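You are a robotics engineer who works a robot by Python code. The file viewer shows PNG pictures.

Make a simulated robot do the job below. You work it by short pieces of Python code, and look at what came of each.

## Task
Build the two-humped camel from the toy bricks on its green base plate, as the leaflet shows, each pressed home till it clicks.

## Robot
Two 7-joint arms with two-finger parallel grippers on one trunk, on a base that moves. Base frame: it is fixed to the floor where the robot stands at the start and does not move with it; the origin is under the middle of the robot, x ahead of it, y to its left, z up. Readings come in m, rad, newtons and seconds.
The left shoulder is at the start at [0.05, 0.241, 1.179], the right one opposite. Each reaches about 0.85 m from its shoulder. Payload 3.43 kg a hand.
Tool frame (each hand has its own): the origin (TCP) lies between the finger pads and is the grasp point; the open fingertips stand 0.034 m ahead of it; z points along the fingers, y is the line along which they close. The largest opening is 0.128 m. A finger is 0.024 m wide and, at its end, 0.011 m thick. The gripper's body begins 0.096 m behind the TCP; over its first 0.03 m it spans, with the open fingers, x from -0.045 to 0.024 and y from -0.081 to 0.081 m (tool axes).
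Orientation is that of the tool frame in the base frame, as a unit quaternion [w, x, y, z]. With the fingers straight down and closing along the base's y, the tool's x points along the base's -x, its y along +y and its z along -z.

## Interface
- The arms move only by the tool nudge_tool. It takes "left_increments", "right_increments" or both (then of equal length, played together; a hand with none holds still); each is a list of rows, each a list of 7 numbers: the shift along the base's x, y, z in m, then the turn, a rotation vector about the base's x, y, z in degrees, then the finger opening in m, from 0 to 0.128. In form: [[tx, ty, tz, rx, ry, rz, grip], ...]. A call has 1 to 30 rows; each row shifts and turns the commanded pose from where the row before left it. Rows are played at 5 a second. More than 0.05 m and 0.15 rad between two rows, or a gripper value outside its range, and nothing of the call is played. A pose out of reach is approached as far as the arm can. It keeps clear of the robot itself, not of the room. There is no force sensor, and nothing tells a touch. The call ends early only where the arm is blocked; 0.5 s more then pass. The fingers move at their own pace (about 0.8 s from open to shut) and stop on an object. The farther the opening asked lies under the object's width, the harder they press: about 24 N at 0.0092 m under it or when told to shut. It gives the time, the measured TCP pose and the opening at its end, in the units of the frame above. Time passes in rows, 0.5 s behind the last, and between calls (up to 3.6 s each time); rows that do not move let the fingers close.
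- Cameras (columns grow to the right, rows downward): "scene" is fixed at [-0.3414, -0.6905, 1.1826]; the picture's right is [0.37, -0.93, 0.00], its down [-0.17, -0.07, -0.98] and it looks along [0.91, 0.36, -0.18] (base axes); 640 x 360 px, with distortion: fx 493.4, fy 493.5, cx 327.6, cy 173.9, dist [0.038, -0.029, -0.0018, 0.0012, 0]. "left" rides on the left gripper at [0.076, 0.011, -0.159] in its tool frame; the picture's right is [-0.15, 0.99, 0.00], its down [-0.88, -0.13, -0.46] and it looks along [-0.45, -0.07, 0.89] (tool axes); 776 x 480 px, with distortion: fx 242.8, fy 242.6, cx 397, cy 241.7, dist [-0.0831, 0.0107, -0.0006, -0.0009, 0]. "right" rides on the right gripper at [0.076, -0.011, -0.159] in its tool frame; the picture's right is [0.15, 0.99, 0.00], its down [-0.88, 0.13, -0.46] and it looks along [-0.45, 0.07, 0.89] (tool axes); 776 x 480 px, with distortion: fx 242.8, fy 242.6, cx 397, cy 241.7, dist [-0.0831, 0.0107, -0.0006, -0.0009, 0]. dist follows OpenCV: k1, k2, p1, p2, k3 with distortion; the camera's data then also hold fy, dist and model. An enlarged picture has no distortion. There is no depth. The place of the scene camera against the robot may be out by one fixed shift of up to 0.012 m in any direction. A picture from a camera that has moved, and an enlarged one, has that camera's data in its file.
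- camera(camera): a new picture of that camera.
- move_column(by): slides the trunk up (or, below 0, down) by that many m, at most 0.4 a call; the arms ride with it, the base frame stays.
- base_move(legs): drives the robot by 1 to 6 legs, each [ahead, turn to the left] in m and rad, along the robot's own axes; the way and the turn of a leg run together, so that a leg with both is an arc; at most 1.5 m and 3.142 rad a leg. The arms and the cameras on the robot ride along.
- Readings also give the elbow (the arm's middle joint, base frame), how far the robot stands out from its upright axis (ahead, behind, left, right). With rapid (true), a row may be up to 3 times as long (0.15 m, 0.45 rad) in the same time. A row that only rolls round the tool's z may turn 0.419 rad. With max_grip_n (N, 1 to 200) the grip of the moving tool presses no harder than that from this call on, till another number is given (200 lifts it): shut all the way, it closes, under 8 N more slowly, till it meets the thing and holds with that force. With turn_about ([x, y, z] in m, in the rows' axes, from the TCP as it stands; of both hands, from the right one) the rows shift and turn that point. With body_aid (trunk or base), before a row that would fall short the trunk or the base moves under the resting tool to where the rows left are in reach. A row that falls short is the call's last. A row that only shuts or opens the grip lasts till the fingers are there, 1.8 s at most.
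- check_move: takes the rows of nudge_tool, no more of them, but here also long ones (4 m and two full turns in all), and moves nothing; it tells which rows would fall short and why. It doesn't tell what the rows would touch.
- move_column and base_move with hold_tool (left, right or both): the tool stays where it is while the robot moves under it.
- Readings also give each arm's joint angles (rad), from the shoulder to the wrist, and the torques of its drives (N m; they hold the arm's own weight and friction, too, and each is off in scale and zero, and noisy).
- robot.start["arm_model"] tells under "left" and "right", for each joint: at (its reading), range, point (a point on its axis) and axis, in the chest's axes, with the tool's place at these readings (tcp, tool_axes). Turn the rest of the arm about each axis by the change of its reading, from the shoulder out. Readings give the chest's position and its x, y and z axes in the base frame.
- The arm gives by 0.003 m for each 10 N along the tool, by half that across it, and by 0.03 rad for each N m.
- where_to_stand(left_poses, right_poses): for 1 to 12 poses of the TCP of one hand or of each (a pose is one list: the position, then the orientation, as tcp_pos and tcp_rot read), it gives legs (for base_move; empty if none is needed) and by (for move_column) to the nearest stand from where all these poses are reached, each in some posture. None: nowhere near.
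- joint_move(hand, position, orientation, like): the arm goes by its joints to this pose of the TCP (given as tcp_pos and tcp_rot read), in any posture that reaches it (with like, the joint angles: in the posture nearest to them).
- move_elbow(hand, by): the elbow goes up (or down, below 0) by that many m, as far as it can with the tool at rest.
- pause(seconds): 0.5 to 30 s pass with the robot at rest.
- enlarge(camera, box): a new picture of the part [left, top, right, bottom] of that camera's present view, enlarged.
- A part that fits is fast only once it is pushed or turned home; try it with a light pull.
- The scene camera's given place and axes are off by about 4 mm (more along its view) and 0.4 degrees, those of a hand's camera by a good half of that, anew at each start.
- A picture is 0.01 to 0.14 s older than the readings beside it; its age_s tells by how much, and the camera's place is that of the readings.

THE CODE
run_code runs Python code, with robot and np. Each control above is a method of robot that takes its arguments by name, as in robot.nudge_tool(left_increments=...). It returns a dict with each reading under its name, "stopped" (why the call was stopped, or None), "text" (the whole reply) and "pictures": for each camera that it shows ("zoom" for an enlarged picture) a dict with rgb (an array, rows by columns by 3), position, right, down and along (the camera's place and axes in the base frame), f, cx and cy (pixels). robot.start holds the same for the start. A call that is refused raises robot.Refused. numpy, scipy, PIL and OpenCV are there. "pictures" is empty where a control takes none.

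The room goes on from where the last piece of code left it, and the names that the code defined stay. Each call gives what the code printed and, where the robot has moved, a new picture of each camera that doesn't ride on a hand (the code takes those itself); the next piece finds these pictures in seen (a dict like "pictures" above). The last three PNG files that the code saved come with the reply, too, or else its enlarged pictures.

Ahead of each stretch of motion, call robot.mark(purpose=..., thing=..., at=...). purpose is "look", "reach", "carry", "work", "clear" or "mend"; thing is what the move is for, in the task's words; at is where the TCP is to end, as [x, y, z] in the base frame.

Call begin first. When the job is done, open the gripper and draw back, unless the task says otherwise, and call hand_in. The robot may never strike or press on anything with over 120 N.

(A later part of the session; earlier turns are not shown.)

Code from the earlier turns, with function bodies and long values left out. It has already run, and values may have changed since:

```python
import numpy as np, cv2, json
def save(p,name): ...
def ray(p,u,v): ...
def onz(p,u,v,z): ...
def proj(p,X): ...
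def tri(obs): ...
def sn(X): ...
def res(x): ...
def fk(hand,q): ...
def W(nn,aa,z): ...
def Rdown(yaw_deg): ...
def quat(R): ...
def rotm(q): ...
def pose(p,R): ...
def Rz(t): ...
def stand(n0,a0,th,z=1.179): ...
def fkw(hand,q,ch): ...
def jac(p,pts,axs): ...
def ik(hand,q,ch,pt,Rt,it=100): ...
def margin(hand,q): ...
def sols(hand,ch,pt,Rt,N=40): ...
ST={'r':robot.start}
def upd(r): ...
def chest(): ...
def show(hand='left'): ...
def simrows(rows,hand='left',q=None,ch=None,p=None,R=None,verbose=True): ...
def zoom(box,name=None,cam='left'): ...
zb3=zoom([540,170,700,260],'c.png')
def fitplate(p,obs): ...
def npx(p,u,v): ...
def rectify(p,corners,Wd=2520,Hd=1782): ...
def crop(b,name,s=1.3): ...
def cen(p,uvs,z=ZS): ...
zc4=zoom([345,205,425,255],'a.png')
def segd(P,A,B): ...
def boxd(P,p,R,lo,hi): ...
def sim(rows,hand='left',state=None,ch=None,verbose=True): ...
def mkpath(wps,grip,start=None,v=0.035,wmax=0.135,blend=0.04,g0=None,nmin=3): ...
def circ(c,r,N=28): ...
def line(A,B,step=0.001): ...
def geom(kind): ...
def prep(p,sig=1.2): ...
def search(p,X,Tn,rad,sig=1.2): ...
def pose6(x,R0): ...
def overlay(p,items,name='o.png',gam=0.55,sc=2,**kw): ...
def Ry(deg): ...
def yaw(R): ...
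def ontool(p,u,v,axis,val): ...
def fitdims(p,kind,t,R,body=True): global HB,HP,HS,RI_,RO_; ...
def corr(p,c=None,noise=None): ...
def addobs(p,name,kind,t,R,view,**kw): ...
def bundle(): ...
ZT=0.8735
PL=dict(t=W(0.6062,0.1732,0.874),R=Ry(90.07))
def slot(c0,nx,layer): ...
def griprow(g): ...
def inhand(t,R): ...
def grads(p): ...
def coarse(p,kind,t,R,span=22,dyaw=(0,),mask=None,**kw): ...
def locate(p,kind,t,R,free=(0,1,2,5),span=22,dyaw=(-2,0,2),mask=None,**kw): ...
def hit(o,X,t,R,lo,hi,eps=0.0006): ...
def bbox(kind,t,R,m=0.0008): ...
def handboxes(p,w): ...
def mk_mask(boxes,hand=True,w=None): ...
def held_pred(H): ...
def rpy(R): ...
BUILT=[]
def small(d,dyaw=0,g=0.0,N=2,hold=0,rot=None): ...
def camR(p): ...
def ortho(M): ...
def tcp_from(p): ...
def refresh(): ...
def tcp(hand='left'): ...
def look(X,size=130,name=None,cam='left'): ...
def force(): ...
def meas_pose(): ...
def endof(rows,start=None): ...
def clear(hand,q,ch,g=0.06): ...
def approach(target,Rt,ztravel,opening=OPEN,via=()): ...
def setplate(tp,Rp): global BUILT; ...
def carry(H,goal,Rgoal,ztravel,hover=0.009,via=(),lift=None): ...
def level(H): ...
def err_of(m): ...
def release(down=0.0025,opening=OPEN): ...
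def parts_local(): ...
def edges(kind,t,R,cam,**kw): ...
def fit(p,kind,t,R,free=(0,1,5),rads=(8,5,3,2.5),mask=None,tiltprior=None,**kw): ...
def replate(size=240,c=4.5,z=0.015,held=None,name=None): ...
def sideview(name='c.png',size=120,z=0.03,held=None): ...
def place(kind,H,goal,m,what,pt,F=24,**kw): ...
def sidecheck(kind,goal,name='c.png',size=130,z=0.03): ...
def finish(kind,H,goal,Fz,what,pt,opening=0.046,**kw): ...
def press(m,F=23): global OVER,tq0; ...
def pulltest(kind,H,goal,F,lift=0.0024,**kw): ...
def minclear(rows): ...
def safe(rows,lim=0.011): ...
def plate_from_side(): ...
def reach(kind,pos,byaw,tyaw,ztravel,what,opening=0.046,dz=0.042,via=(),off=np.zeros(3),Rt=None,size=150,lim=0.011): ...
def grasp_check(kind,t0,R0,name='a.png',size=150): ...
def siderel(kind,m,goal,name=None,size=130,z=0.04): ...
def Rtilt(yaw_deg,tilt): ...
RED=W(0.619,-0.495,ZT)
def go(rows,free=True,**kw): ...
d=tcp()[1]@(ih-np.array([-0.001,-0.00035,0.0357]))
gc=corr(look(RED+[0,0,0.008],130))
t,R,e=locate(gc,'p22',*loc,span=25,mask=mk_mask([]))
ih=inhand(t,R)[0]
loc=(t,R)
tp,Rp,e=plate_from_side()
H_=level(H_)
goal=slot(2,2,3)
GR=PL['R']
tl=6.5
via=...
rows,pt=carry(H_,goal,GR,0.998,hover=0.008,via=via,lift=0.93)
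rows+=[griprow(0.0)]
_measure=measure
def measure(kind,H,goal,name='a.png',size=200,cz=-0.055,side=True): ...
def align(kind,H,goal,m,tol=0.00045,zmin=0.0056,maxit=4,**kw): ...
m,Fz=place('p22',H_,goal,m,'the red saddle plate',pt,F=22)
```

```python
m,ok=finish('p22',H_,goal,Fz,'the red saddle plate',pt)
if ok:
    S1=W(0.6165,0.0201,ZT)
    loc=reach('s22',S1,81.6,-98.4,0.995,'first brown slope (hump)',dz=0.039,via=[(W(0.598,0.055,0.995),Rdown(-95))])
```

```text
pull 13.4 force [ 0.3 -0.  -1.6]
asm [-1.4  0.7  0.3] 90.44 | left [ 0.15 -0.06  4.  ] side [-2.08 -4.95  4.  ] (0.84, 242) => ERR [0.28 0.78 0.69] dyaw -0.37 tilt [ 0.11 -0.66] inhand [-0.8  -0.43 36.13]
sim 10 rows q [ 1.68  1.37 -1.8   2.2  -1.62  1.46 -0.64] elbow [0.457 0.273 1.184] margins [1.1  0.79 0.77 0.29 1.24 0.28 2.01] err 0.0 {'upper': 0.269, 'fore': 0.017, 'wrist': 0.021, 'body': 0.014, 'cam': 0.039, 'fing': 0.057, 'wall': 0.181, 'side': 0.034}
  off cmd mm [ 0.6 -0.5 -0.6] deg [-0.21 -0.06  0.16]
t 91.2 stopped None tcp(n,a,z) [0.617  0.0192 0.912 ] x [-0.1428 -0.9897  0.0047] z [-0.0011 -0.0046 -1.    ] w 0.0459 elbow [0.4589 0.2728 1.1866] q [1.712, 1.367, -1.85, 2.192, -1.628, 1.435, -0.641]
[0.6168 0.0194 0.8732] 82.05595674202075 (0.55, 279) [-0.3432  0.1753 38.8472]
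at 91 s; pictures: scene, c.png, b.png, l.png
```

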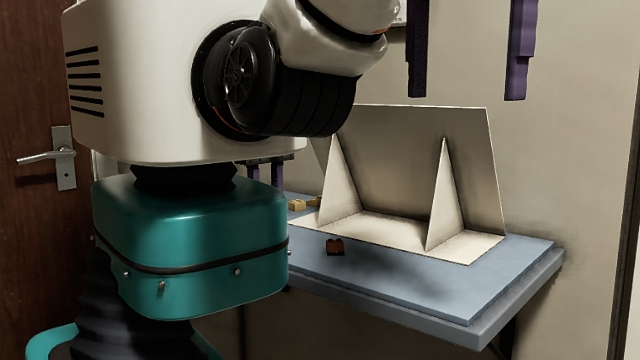

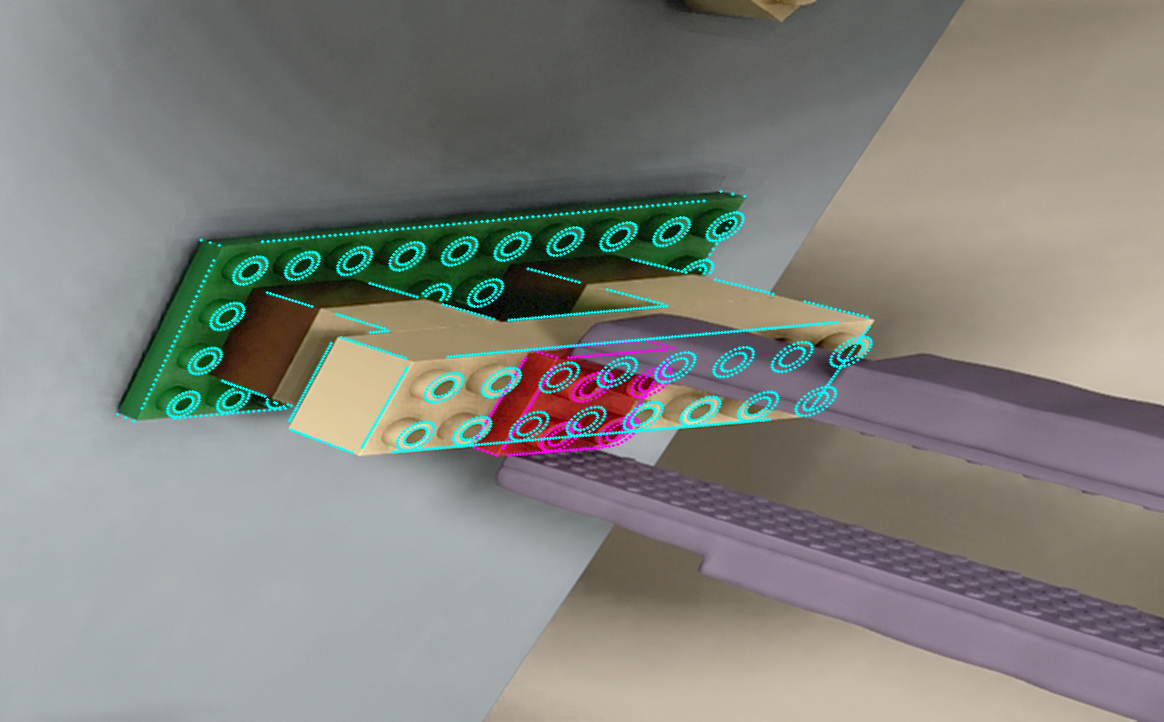

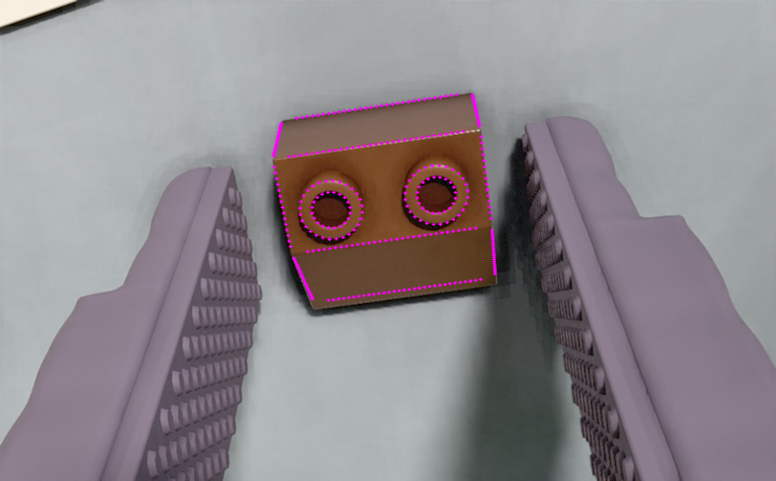

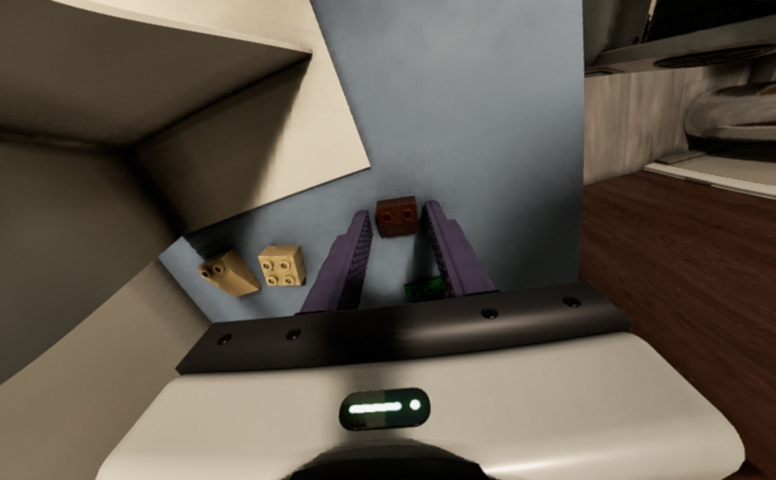

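```python
kc=m['pic'];mk=mk_mask([bbox('p22',m['t6'],m['R6'])],w=0.0304)
red=BUILT.pop()
for dz in (0,0.002,0.004):
    tp,Rp,ep=locate(kc,'asm',PL['t']+[0,0,dz],PL['R'],free=(0,1,2,5),mask=mk,span=16,dyaw=(0,))
    tp6,Rp6,ep6=fit(kc,'asm',tp,Rp,free=(0,1,2,3,4,5),rads=(3,2.5),mask=mk,tiltprior=0.12)
    g6=tp6+Rp6@(PL['R'].T@(goal-PL['t']));print(dz,sn(tp6-PL['t'])*1e3,ep6,sn(m['t6']-g6)*1e3)
overlay(kc,[('p22',m['t6'],m['R6']),('asm',m['tp'],m['Rp'])],'a.png',sc=1.5)
BUILT.append(red)
pz=sideview('c.png',size=130,z=0.045)
```

```text
0 [-1.426   0.6795  0.3328] (0.81, 782) [ 0.1459 -0.0635  4.0004]
0.002 [-1.8175  0.3259  5.0034] (0.32, 981) [ 0.1176  0.3438 -0.6404]
0.004 [-1.8175  0.3259  5.0034] (0.32, 981) [ 0.1176  0.3438 -0.6404]
side [0.602  0.169  0.8698] 89.93 [0.24 0.11] (0.37, 1192)
    plate [0. 0. 0.] dz mm -0.01 (0.38, 704)
    b22 [-48.   0.   6.] dz mm 0.56 (0.34, 46)
    b22 [32. -0.  6.] dz mm 0.56 (0.21, 35)
    b22 hidden
    b22 [-48.   0.  26.] dz mm -4.68 (0.32, 33)
    b28 [-16.   0.  45.] dz mm -0.01 (0.34, 280)
    p22 [-32.   0.  64.] dz mm -0.19 (0.28, 32)
at 91 s; pictures: a.png, c.png
```

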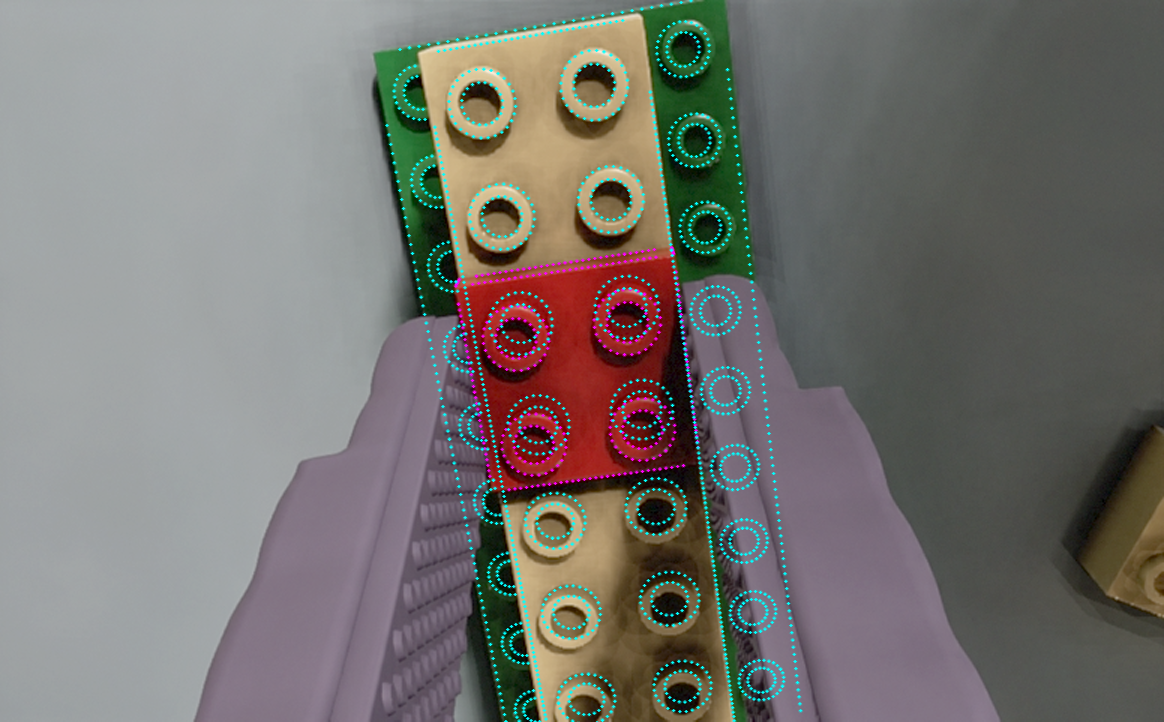

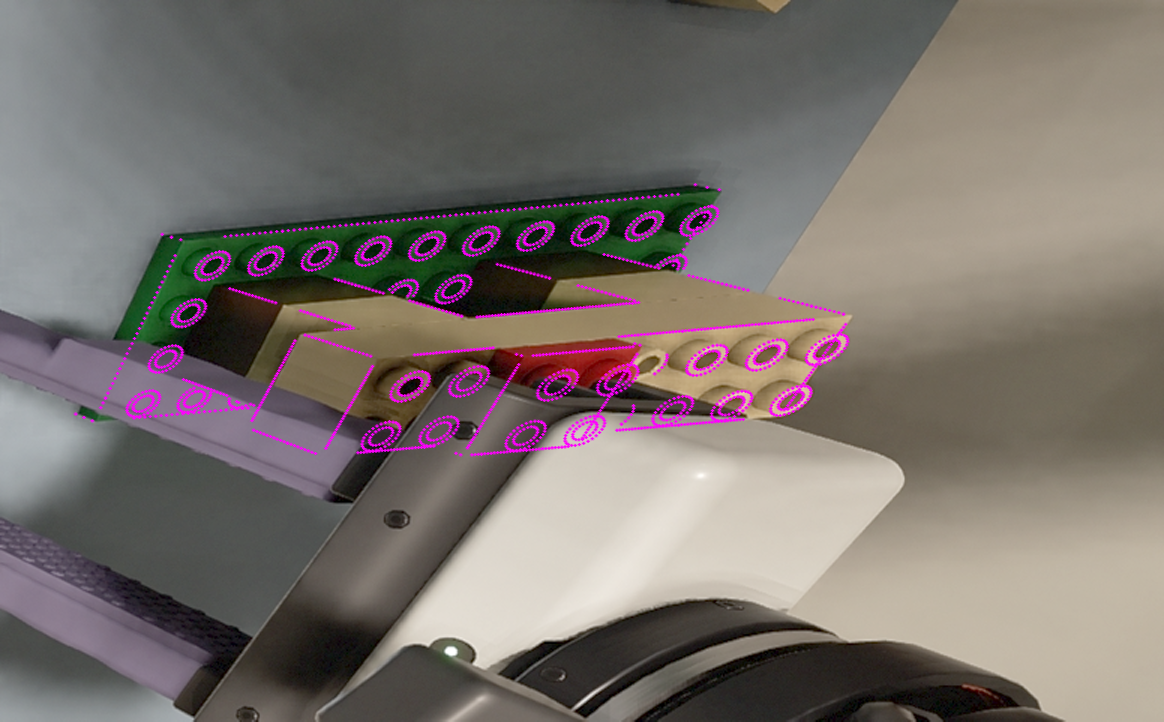

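```python
def _measure(kind,H,goal,name='a.png',size=170,verbose=True,cz=-0.055):
    kc=corr(look(tcp()[0]+[0,0,cz],size))
    tb,Rb=held_pred(H)
    hm=mk_mask([bbox(*b,m=0) for b in BUILT if b[1][2]>goal[2]-0.001],w=ST['r']['left_width']+0.002)
    tb,Rb,e=locate(kc,kind,tb,Rb,free=(0,1,5),span=10,dyaw=(-1,0,1),mask=hm)
    tb6,Rb6,e6=fit(kc,kind,tb,Rb,free=(0,1,2,3,4,5),rads=(4,3,2.5,2.5),mask=hm,tiltprior=0.25 if kind[0]=='s' else None)
    mk=mk_mask([bbox(kind,tb6,Rb6)]);best=None
    for dz in (0,0.003):
        tp,Rp,ep=locate(kc,'asm',PL['t']+[0,0,dz],PL['R'],free=(0,1,2,5),mask=mk,span=16,dyaw=(0,))
        if best is None or ep[0]<best[2][0]: best=(tp,Rp,ep)
        if ep[0]<0.4: break
    tp6,Rp6,ep6=fit(kc,'asm',*best[:2],free=(0,1,2,3,4,5),rads=(3,2.5),mask=mk,tiltprior=0.12)
    g6=tp6+Rp6@(PL['R'].T@(goal-PL['t']))
    dy=(yaw(Rb6)-yaw(Rp6)+45)%90-45
    if ep6[0]>0.5 or e6[0]>0.6: print('  (weak fit)',ep6,e6)
    if name: overlay(kc,[(kind,tb6,Rb6),('asm',tp6,Rp6)],name,sc=1.5)
    return dict(err6=tb6-g6,dyaw=dy,R6=Rb6,t6=tb6,pic=kc,tp=tp6,Rp=Rp6)
def finish(kind,H,goal,Fz,what,pt,opening=0.046,**kw):
    robot.mark(purpose='work',thing='light pull on '+what,at=(pt+[0,0,0.002]).tolist())
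    m=pulltest(kind,H,goal,Fz,lift=0.0018,**kw)
    if err_of(m)[2]>0.0009: print('CAME OFF');return m,False
    robot.mark(purpose='clear',thing=what,at=(pt+[0,0,0.035]).tolist())
    release(down=float(np.clip(m['tp'][2]-0.874+0.001,0.002,0.005)),opening=opening);BUILT.append((kind,goal,GR));return m,True
gc=corr(look(S1+[0,0,0.015],130));hc=corr(look(W(0.79,0.03,0.885),130))
for lip in (0.0025,0.003,0.0035,0.004,0.0045,0.005,0.0064):
    LIP=lip;out=[]
    for p_,k_,t,R in((gc,'s22',*loc),(hc,'s23',W(0.7898,0.0306,ZT),Ry(93.3))):
        t,R,e=locate(p_,k_,t,R,mask=mk_mask([]),span=15)
        P,T,K=edges(k_,t,R,np.array(p_['position']));X=P@R.T+t;uv,nn,w_=search(p_,X,T@R.T,4);d=((uv-proj(p_,X))*nn).sum(1)
        out.append((round(float(np.sum(np.minimum(d**2,6)*w_)/w_.sum()),3),sn(t),round(yaw(R),2)))
    print(lip,out)
```

```text
0.0025 [(1.594, array([0.6168, 0.0194, 0.8732]), 81.98), (1.387, array([0.7917, 0.0297, 0.8733]), 93.68)]
0.003 [(1.562, array([0.6168, 0.0194, 0.8732]), 81.93), (1.214, array([0.7915, 0.0296, 0.8734]), 93.67)]
0.0035 [(1.584, array([0.6169, 0.0194, 0.8732]), 81.92), (1.205, array([0.7916, 0.0297, 0.8733]), 93.68)]
0.004 [(1.621, array([0.6169, 0.0194, 0.8731]), 81.91), (1.318, array([0.7916, 0.0297, 0.8733]), 93.68)]
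0.0045 [(1.691, array([0.6169, 0.0194, 0.8731]), 81.89), (1.257, array([0.7916, 0.0297, 0.8733]), 93.67)]
0.005 [(1.629, array([0.6169, 0.0194, 0.8732]), 81.84), (1.328, array([0.7915, 0.0297, 0.8734]), 93.67)]
0.0064 [(1.755, array([0.6169, 0.0192, 0.8735]), 81.63), (1.309, array([0.7901, 0.0293, 0.875 ]), 93.01)]
at 91 s; pictures: 403_zoom.png, 405_zoom.png
```

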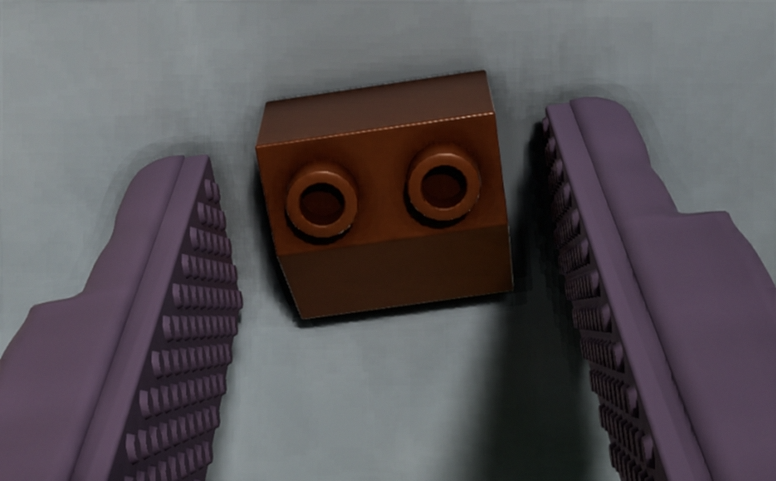

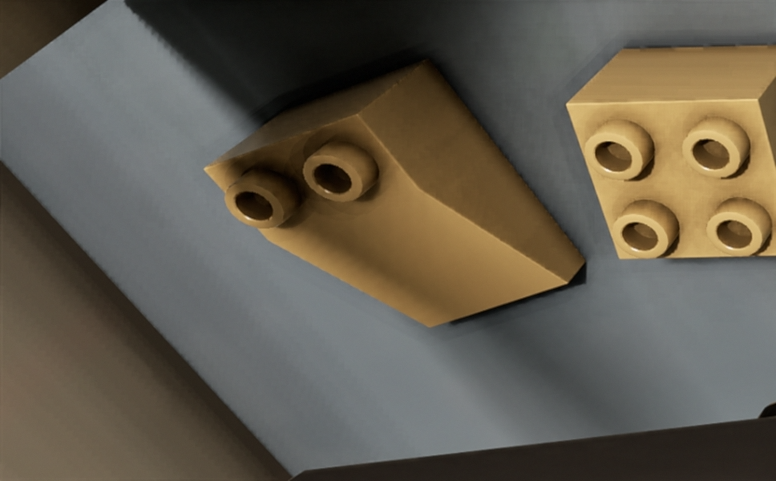

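```python
B_=onz(hc,586,263,0.8733)
zs_=np.linspace(0.874,0.884,101);dd=[np.linalg.norm((onz(hc,568.5,284,z_)-B_)[:2]) for z_ in zs_];LIP=float(zs_[np.argmin(dd)]-0.8733);print('lip',LIP,min(dd))
t,R,e=locate(hc,'s23',W(0.7905,0.030,ZT),Ry(93.3),span=15);print('head',sn(t),yaw(R),e);overlay(hc,[('s23',t,R)],'b.png',sc=1.5)
go([griprow(0.0)])
H_=grasp_check('s22',*loc,'a.png',size=130)
```

```text
lip 0.006400000000000072 7.010411651620514e-05
head [0.7901 0.0293 0.875 ] 93.02737351105681 (0.59, 376)
  off cmd mm [ 0.5 -0.3 -0.6] deg [-0.16 -0.06  0.11]
width 0.0306 brick [0.6173 0.0176 0.8734] 83.35 [-0.39 -0.48] (0.44, 245) in hand [ 1.36 -0.48 38.52]
at 92 s; pictures: scene, b.png, a.png
```

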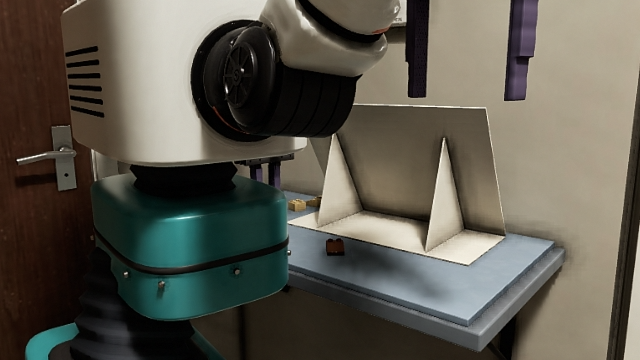

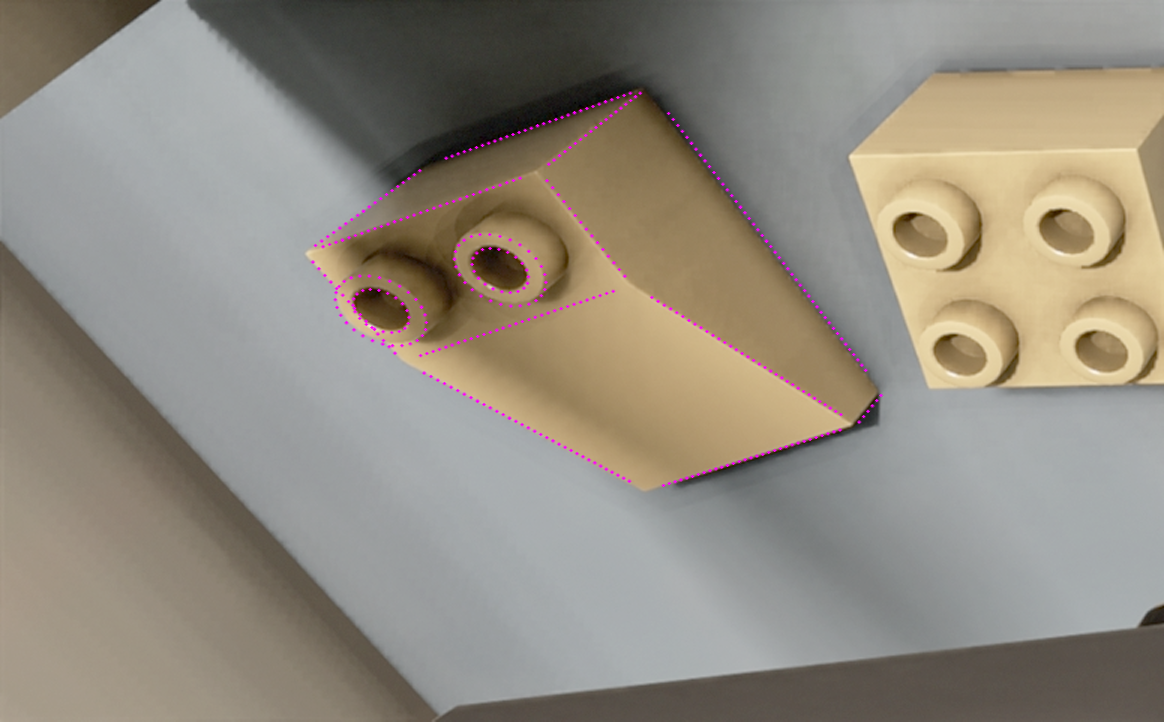

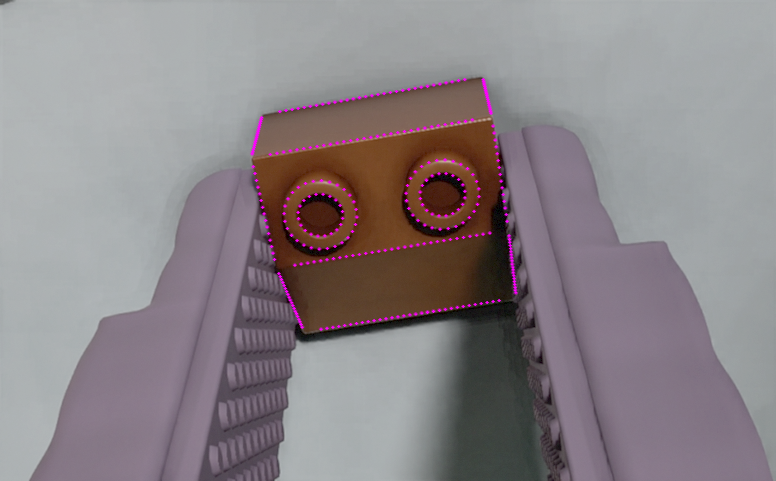

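```python
setplate(W(0.6012,0.1707,0.874),Ry(90.4))
H_=level(H_);goal=slot(4,2,3);GR=PL['R']
rows,pt=carry(H_,goal,GR,1.004,hover=0.0085,via=[(W(0.601,0.05,1.0),Rdown(-95))],lift=0.95);rows+=[griprow(0.0)];safe(rows)
robot.mark(purpose='carry',thing='first brown slope (front hump) onto the body',at=pt.tolist())
go(rows);show()
m=measure('s22',H_,goal)
```

```text
sim 11 rows q [ 1.9   1.78 -1.71  2.08 -1.54  1.75 -1.04] elbow [0.34  0.311 1.165] margins [1.05 0.78 0.74 0.29 1.28 0.21 1.97] err 0.0 {'upper': 0.27, 'fore': 0.02, 'wrist': 0.02, 'body': 0.019, 'cam': 0.037, 'fing': 0.084, 'wall': 0.18, 'side': 0.034}
  off cmd mm [0.5 0.4 0.1] deg [ 0.04  0.06 -0.06]
t 94.8 stopped None tcp(n,a,z) [0.5999 0.1719 0.9846] x [-0.0232 -0.9997  0.0022] z [-0.0006 -0.0022 -1.    ] w 0.0306 elbow [0.3407 0.3093 1.164 ] q [1.829, 1.777, -1.639, 2.077, -1.527, 1.756, -1.04]
asm [-1.1 -1.1 -1. ] 90.36 | left [-0.03  0.27 11.16] side [-0.32 -0.49 11.16] (0.58, 218) => ERR [ 0.01  0.45 10.68] dyaw -0.08 tilt [ 0.   -1.24] inhand [ 1.92 -0.18 36.43]
at 95 s; pictures: scene, a.png, c.png
```

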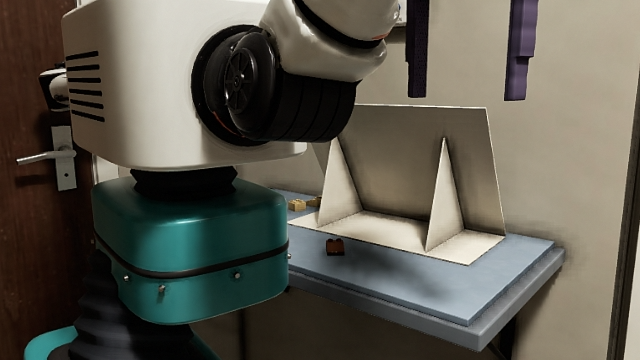

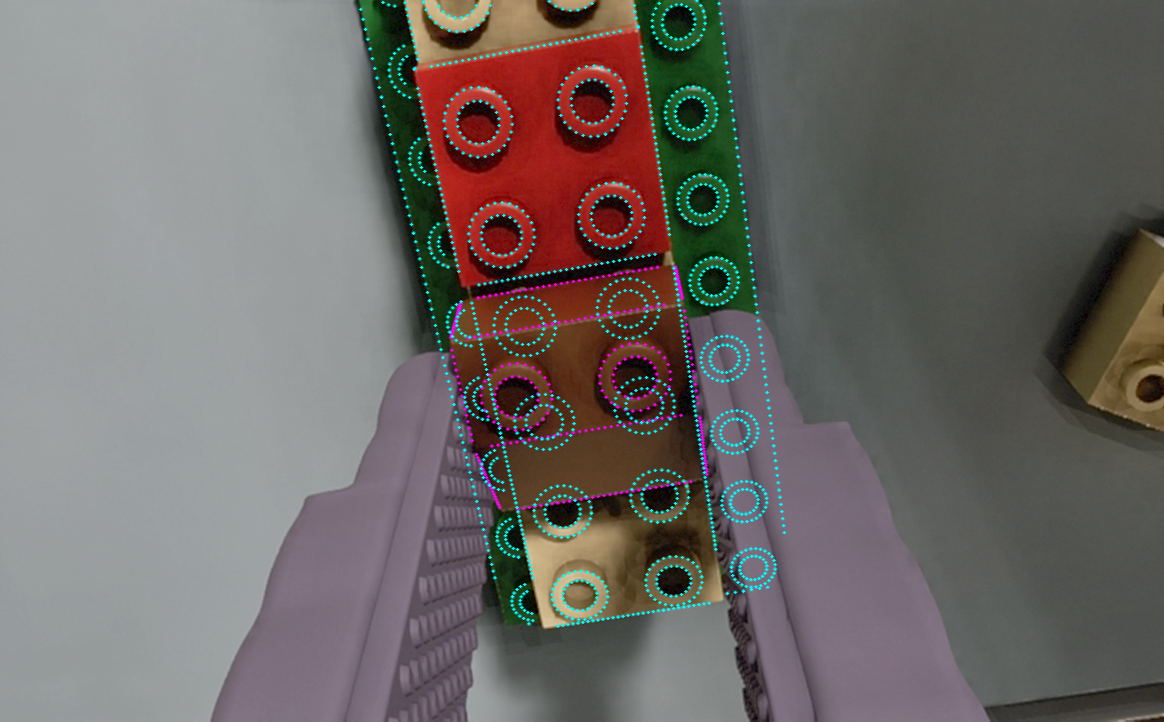

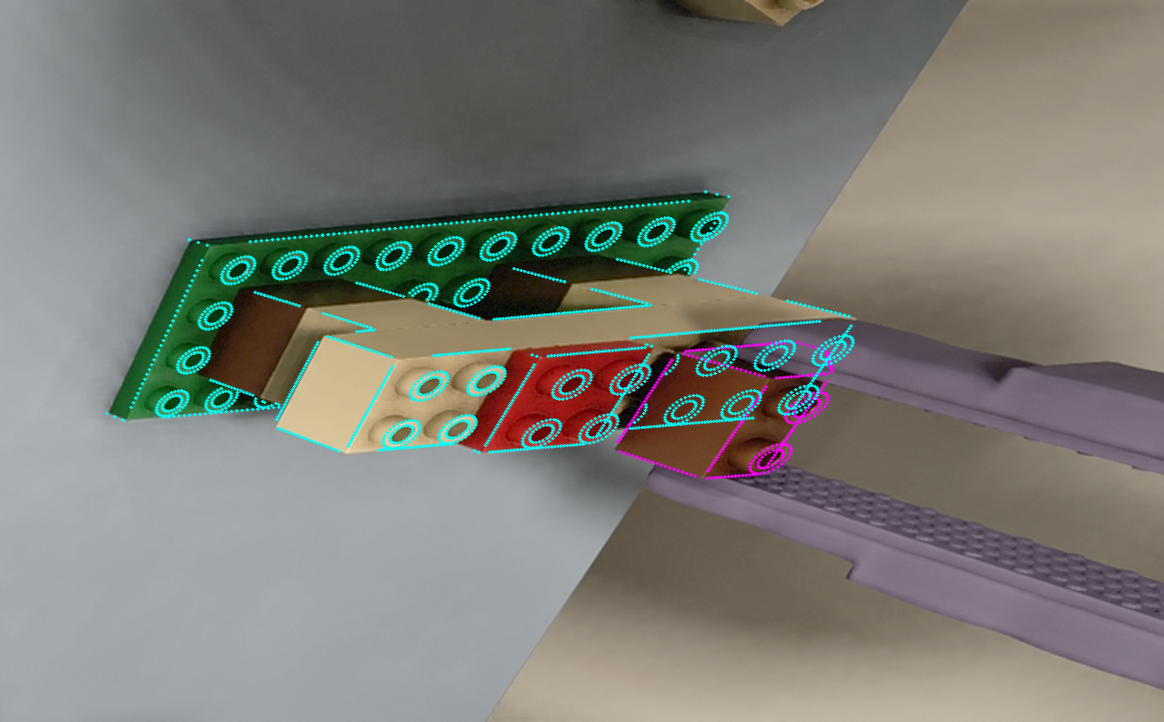

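```python
H2=grasp_check('s22',m['t6'],m['R6'],'b.png',size=130)
go(small(W(0,-0.0001,-0.0048),N=2,hold=1),free=False)
m=measure('s22',H2,goal,size=160,cz=-0.045)
```

```text
width 0.0306 brick [0.6002 0.17   0.9479] 90.03 [-0.25 -1.04] (0.51, 295) in hand [ 1.83 -0.34 36.73]
asm [-1.  -1.2  0.1] 90.36 | left [ 0.18 -0.17  5.66] side [-0.31 -1.85  5.66] (0.46, 180) => ERR [0.28 0.21 4.64] dyaw -0.05 tilt [ 0.4  -1.18] inhand [ 1.94 -0.   36.32]
at 96 s; pictures: scene, b.png, a.png, c.png
```

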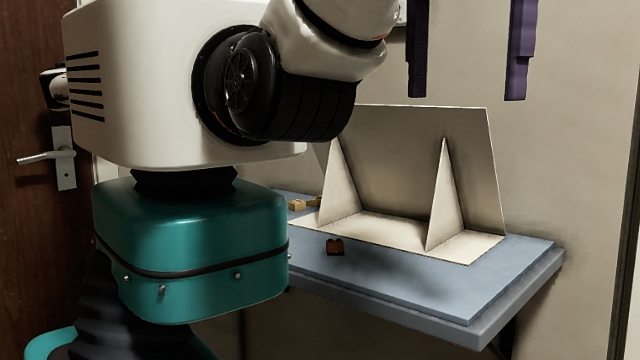

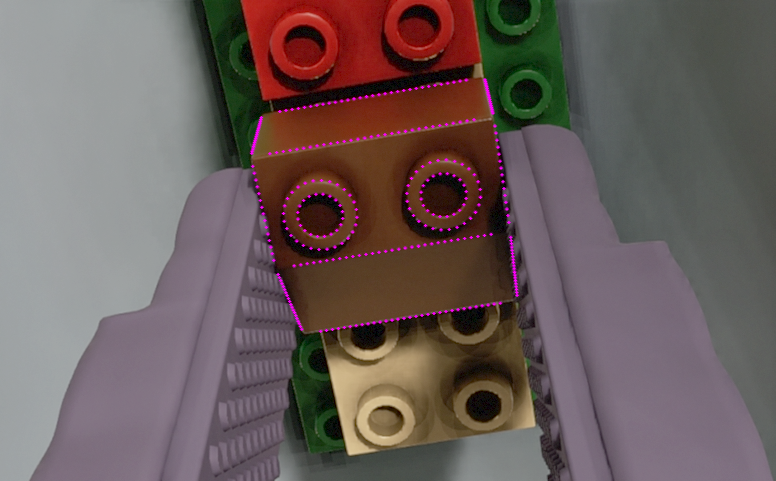

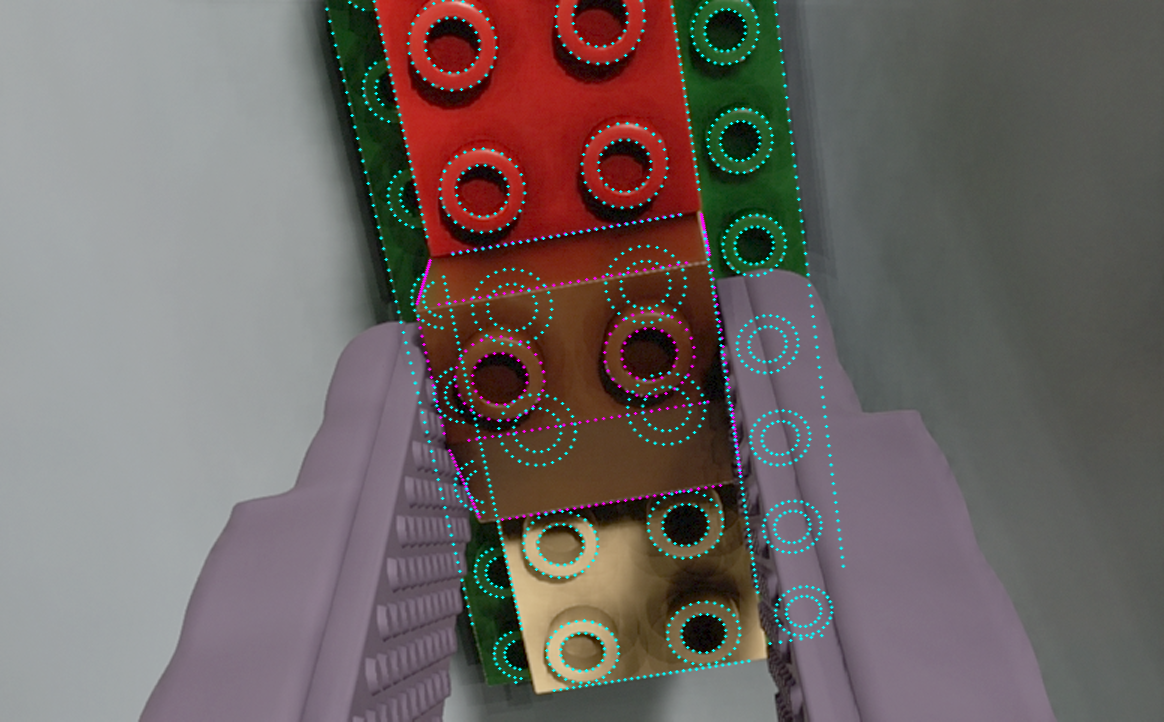

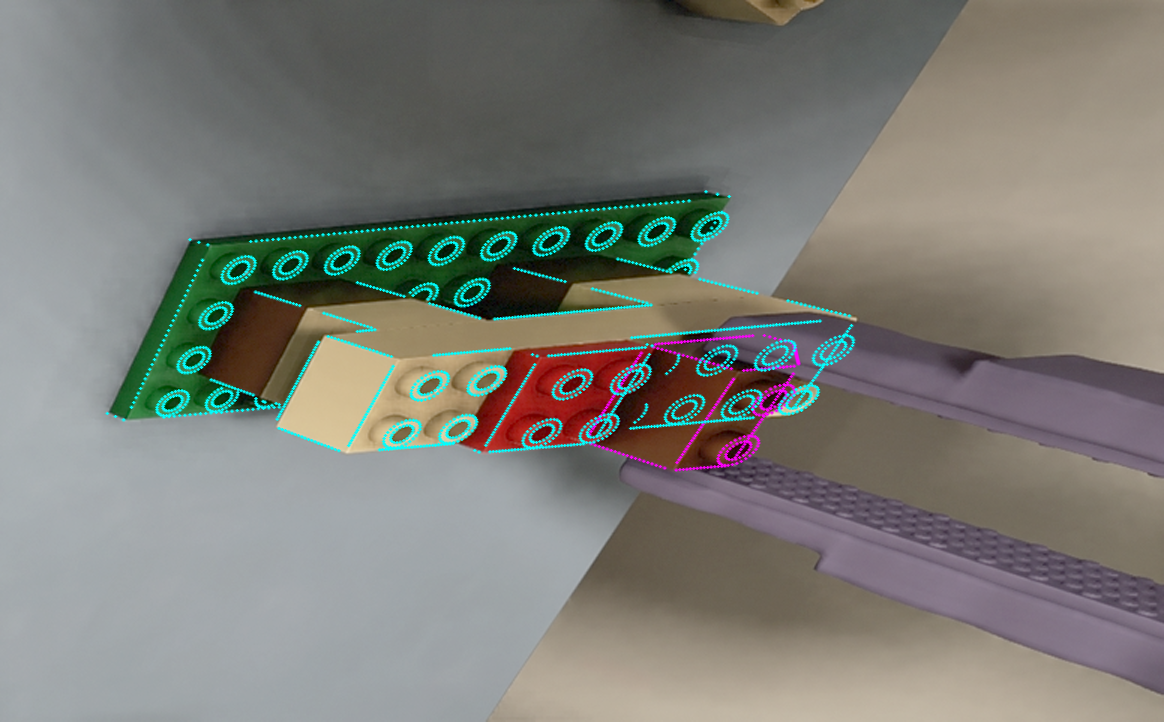

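```python
H_=H2
m,Fz=place('s22',H_,goal,m,'the first brown slope',pt,F=23,size=160,cz=-0.045)
```

```text
aligned True
pressed 16.1 force [-3.7  1.6 24.3]
asm [-0.8  0.2  1.2] 90.28 | left [-0.13  0.35  0.19] side [-0.21 -0.36  0.19] (0.48, 169) => ERR [-0.07  0.49 -0.2 ] dyaw -0.25 tilt [ 0.22 -1.01] inhand [ 1.65 -0.14 36.91]
at 97 s; pictures: scene, a.png, c.png
```

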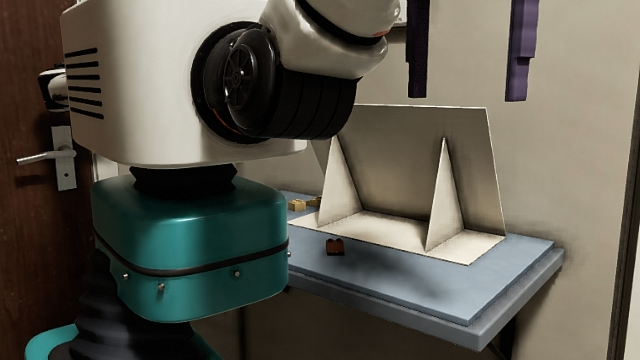

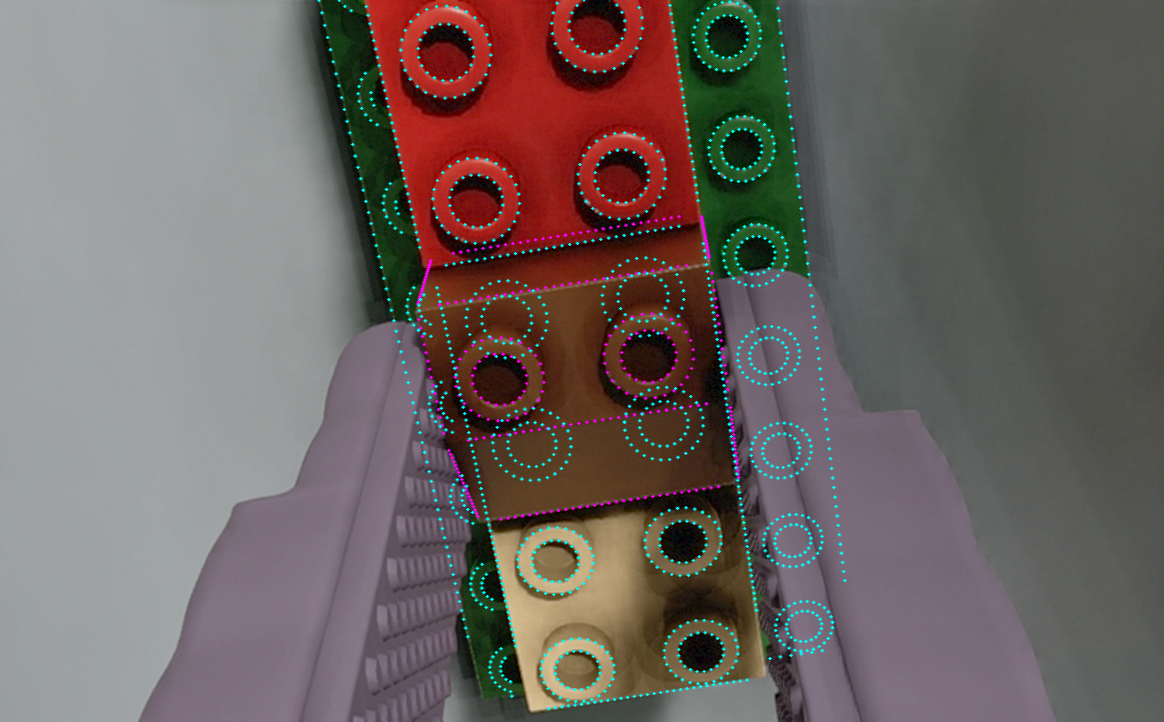

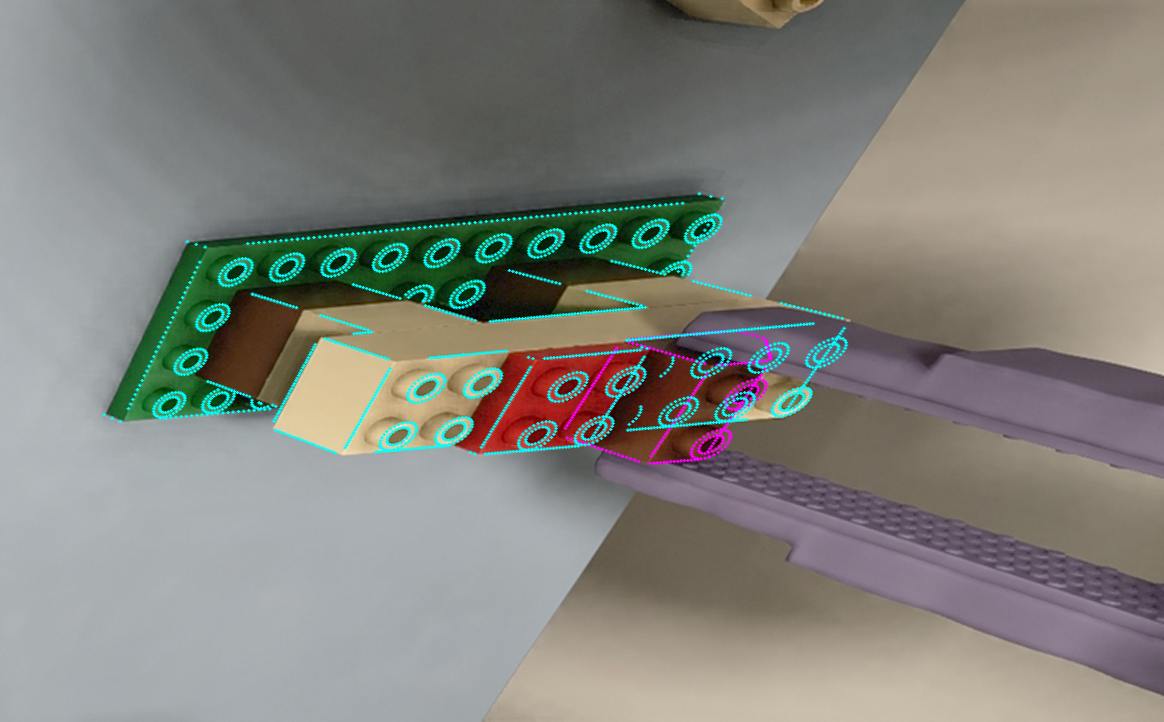

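```python
t,R,e=locate(corr(zc4),'s22',W(0.5497,-0.231,ZT),Ry(-136),span=25,dyaw=(-3,0,3),free=(0,1,5));print(sn(t),yaw(R),e)
t2,R2,e=locate(corr(zb3),'s22',W(0.5497,-0.231,ZT),Ry(-136),span=25,dyaw=(-3,0,3),free=(0,1,5));print(sn(t2),yaw(R2),e)
pz=look(W(0.55,-0.231,0.885),100,None,'right');t3,R3,e=locate(pz,'s22',W(0.55,-0.231,0.871),Ry(-136),span=30,dyaw=(-3,0,3));print(sn(t3),yaw(R3),e)
S2=t;S2y=(yaw(R)+yaw(R3))/2
m,ok=finish('s22',H_,goal,Fz,'the first brown slope',pt,size=160,cz=-0.045)
if ok and np.linalg.norm(t-t3)<0.006:
    loc=reach('s22',S2,S2y,S2y,1.008,'second brown slope (hump)',dz=0.039,via=[(W(0.565,0.04,1.0),Rdown(-100)),(W(0.552,-0.1,0.975),Rdown(-118))])
```

```text
[ 0.5491 -0.2299  0.8735] -136.06779192005308 (0.38, 320)
[ 0.5483 -0.2301  0.8735] -136.19373011060037 (0.34, 320)
[ 0.5518 -0.2251  0.8653] -136.24685255409508 (0.27, 299)
pull 13.3 force [-1.4  0.6 -0.5]
asm [-2.2 -0.2  3.5] 89.9 | left [-0.1   0.36  0.19] side [-0.02 -0.6   0.19] (0.53, 178) => ERR [ 0.01  0.51 -0.27] dyaw -0.26 tilt [ 0.4  -1.07] inhand [ 1.63 -0.16 36.9 ]
at 99 s; pictures: scene, a.png, c.png
```

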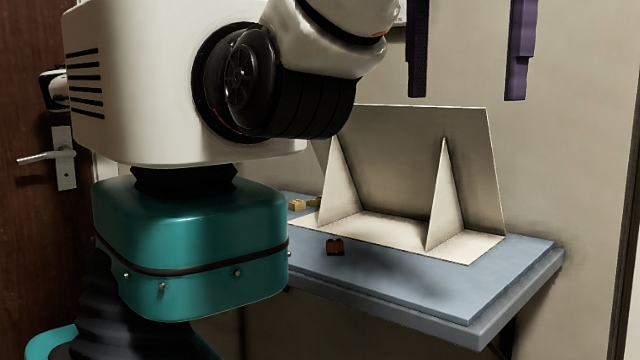

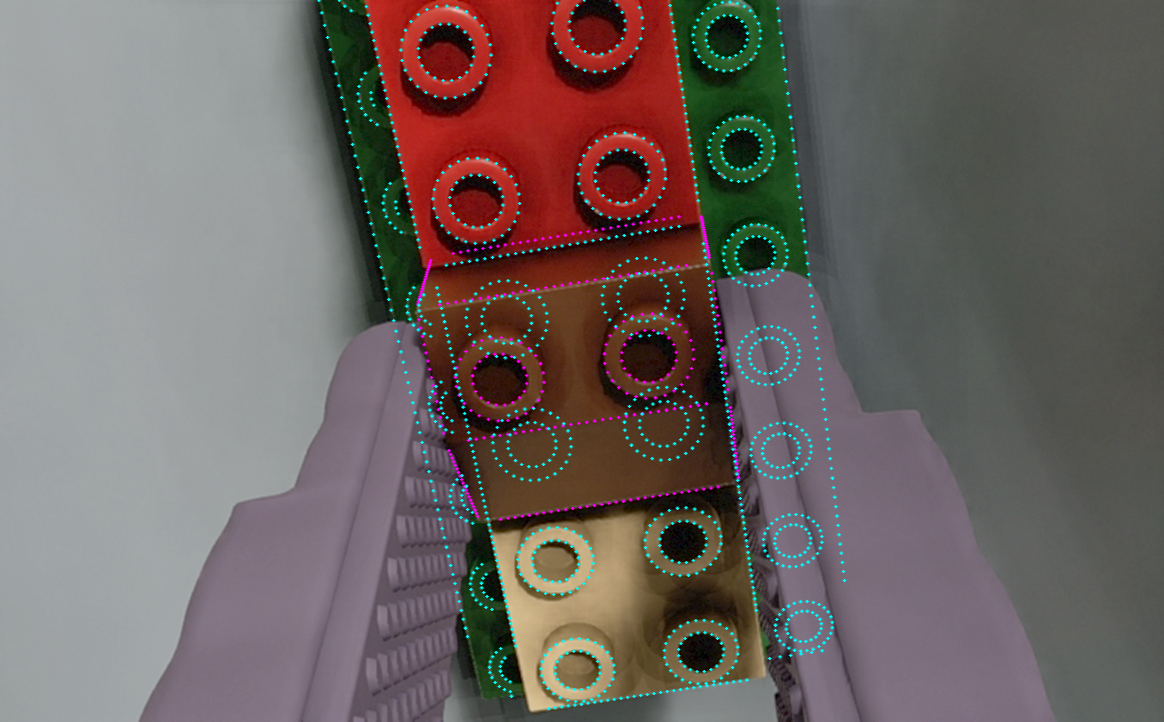

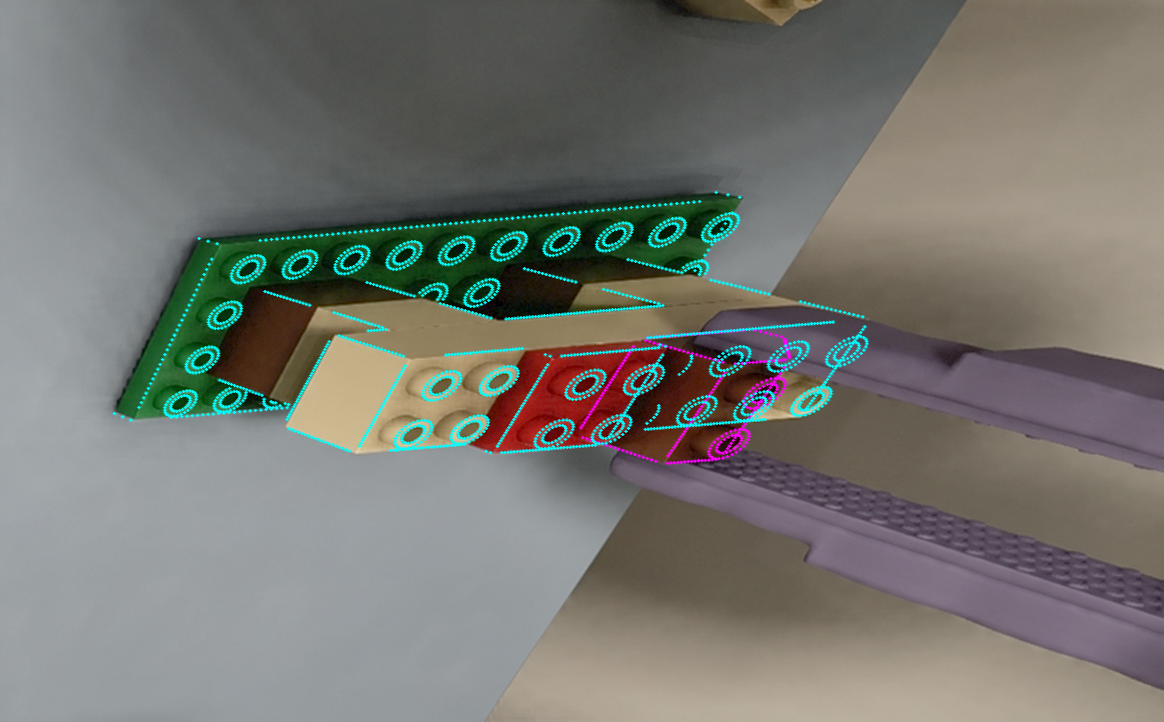

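```python
S2=W(0.5488,-0.230,ZT);S2y=-136.1
loc=reach('s22',S2,S2y,S2y,1.008,'second brown slope (hump)',dz=0.039,via=[(W(0.565,0.04,1.0),Rdown(-100)),(W(0.552,-0.1,0.975),Rdown(-118))],off=W(0.0007,0.0007,0))
pz=sideview('c.png',size=135,z=0.05)
```

```text
sim 19 rows q [ 1.68  0.49 -1.79  2.11 -1.58  1.38 -0.53] elbow [0.611 0.059 1.206] margins [1.04 0.78 0.77 0.11 1.29 0.2  1.96] err 0.0 {'upper': 0.06, 'fore': 0.036, 'wrist': 0.061, 'body': 0.034, 'cam': 0.081, 'fing': 0.057, 'wall': 0.202, 'side': 0.035}
  off cmd mm [-0.4 -0.7  1. ] deg [-0.12  0.17 -0.15]
t 102.9 stopped None tcp(n,a,z) [ 0.548  -0.2305  0.9146] x [-0.7221 -0.6917  0.0051] z [-0.0041 -0.0031 -1.    ] w 0.0455 elbow [0.6084 0.0647 1.2075] q [1.669, 0.496, -1.787, 2.1, -1.58, 1.377, -0.534]
[ 0.5491 -0.2297  0.8732] -135.71880934596166 (0.61, 301) [-1.5047 -0.1702 41.3962]
side [0.5971 0.1712 0.8718] 91.5 [ 0.23 -0.03] (0.36, 1983)
    plate [0. 0. 0.] dz mm -0.03 (0.37, 905)
    b22 [-48.   0.   6.] dz mm 0.56 (0.1, 77)
    b22 [32. -0.  6.] dz mm 0.53 (0.15, 36)
    b22 [32. -0. 26.] dz mm -32.61 (0.28, 7)
    b22 [-48.   0.  26.] dz mm 5.84 (0.14, 36)
    b28 [-16.   0.  45.] dz mm -0.05 (0.31, 348)
    p22 [-32.   0.  64.] dz mm -0.01 (0.33, 309)
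    s22 [ 0.  0. 64.] dz mm 0.03 (0.47, 199)
at 103 s; pictures: scene, b.png, l.png, c.png
```

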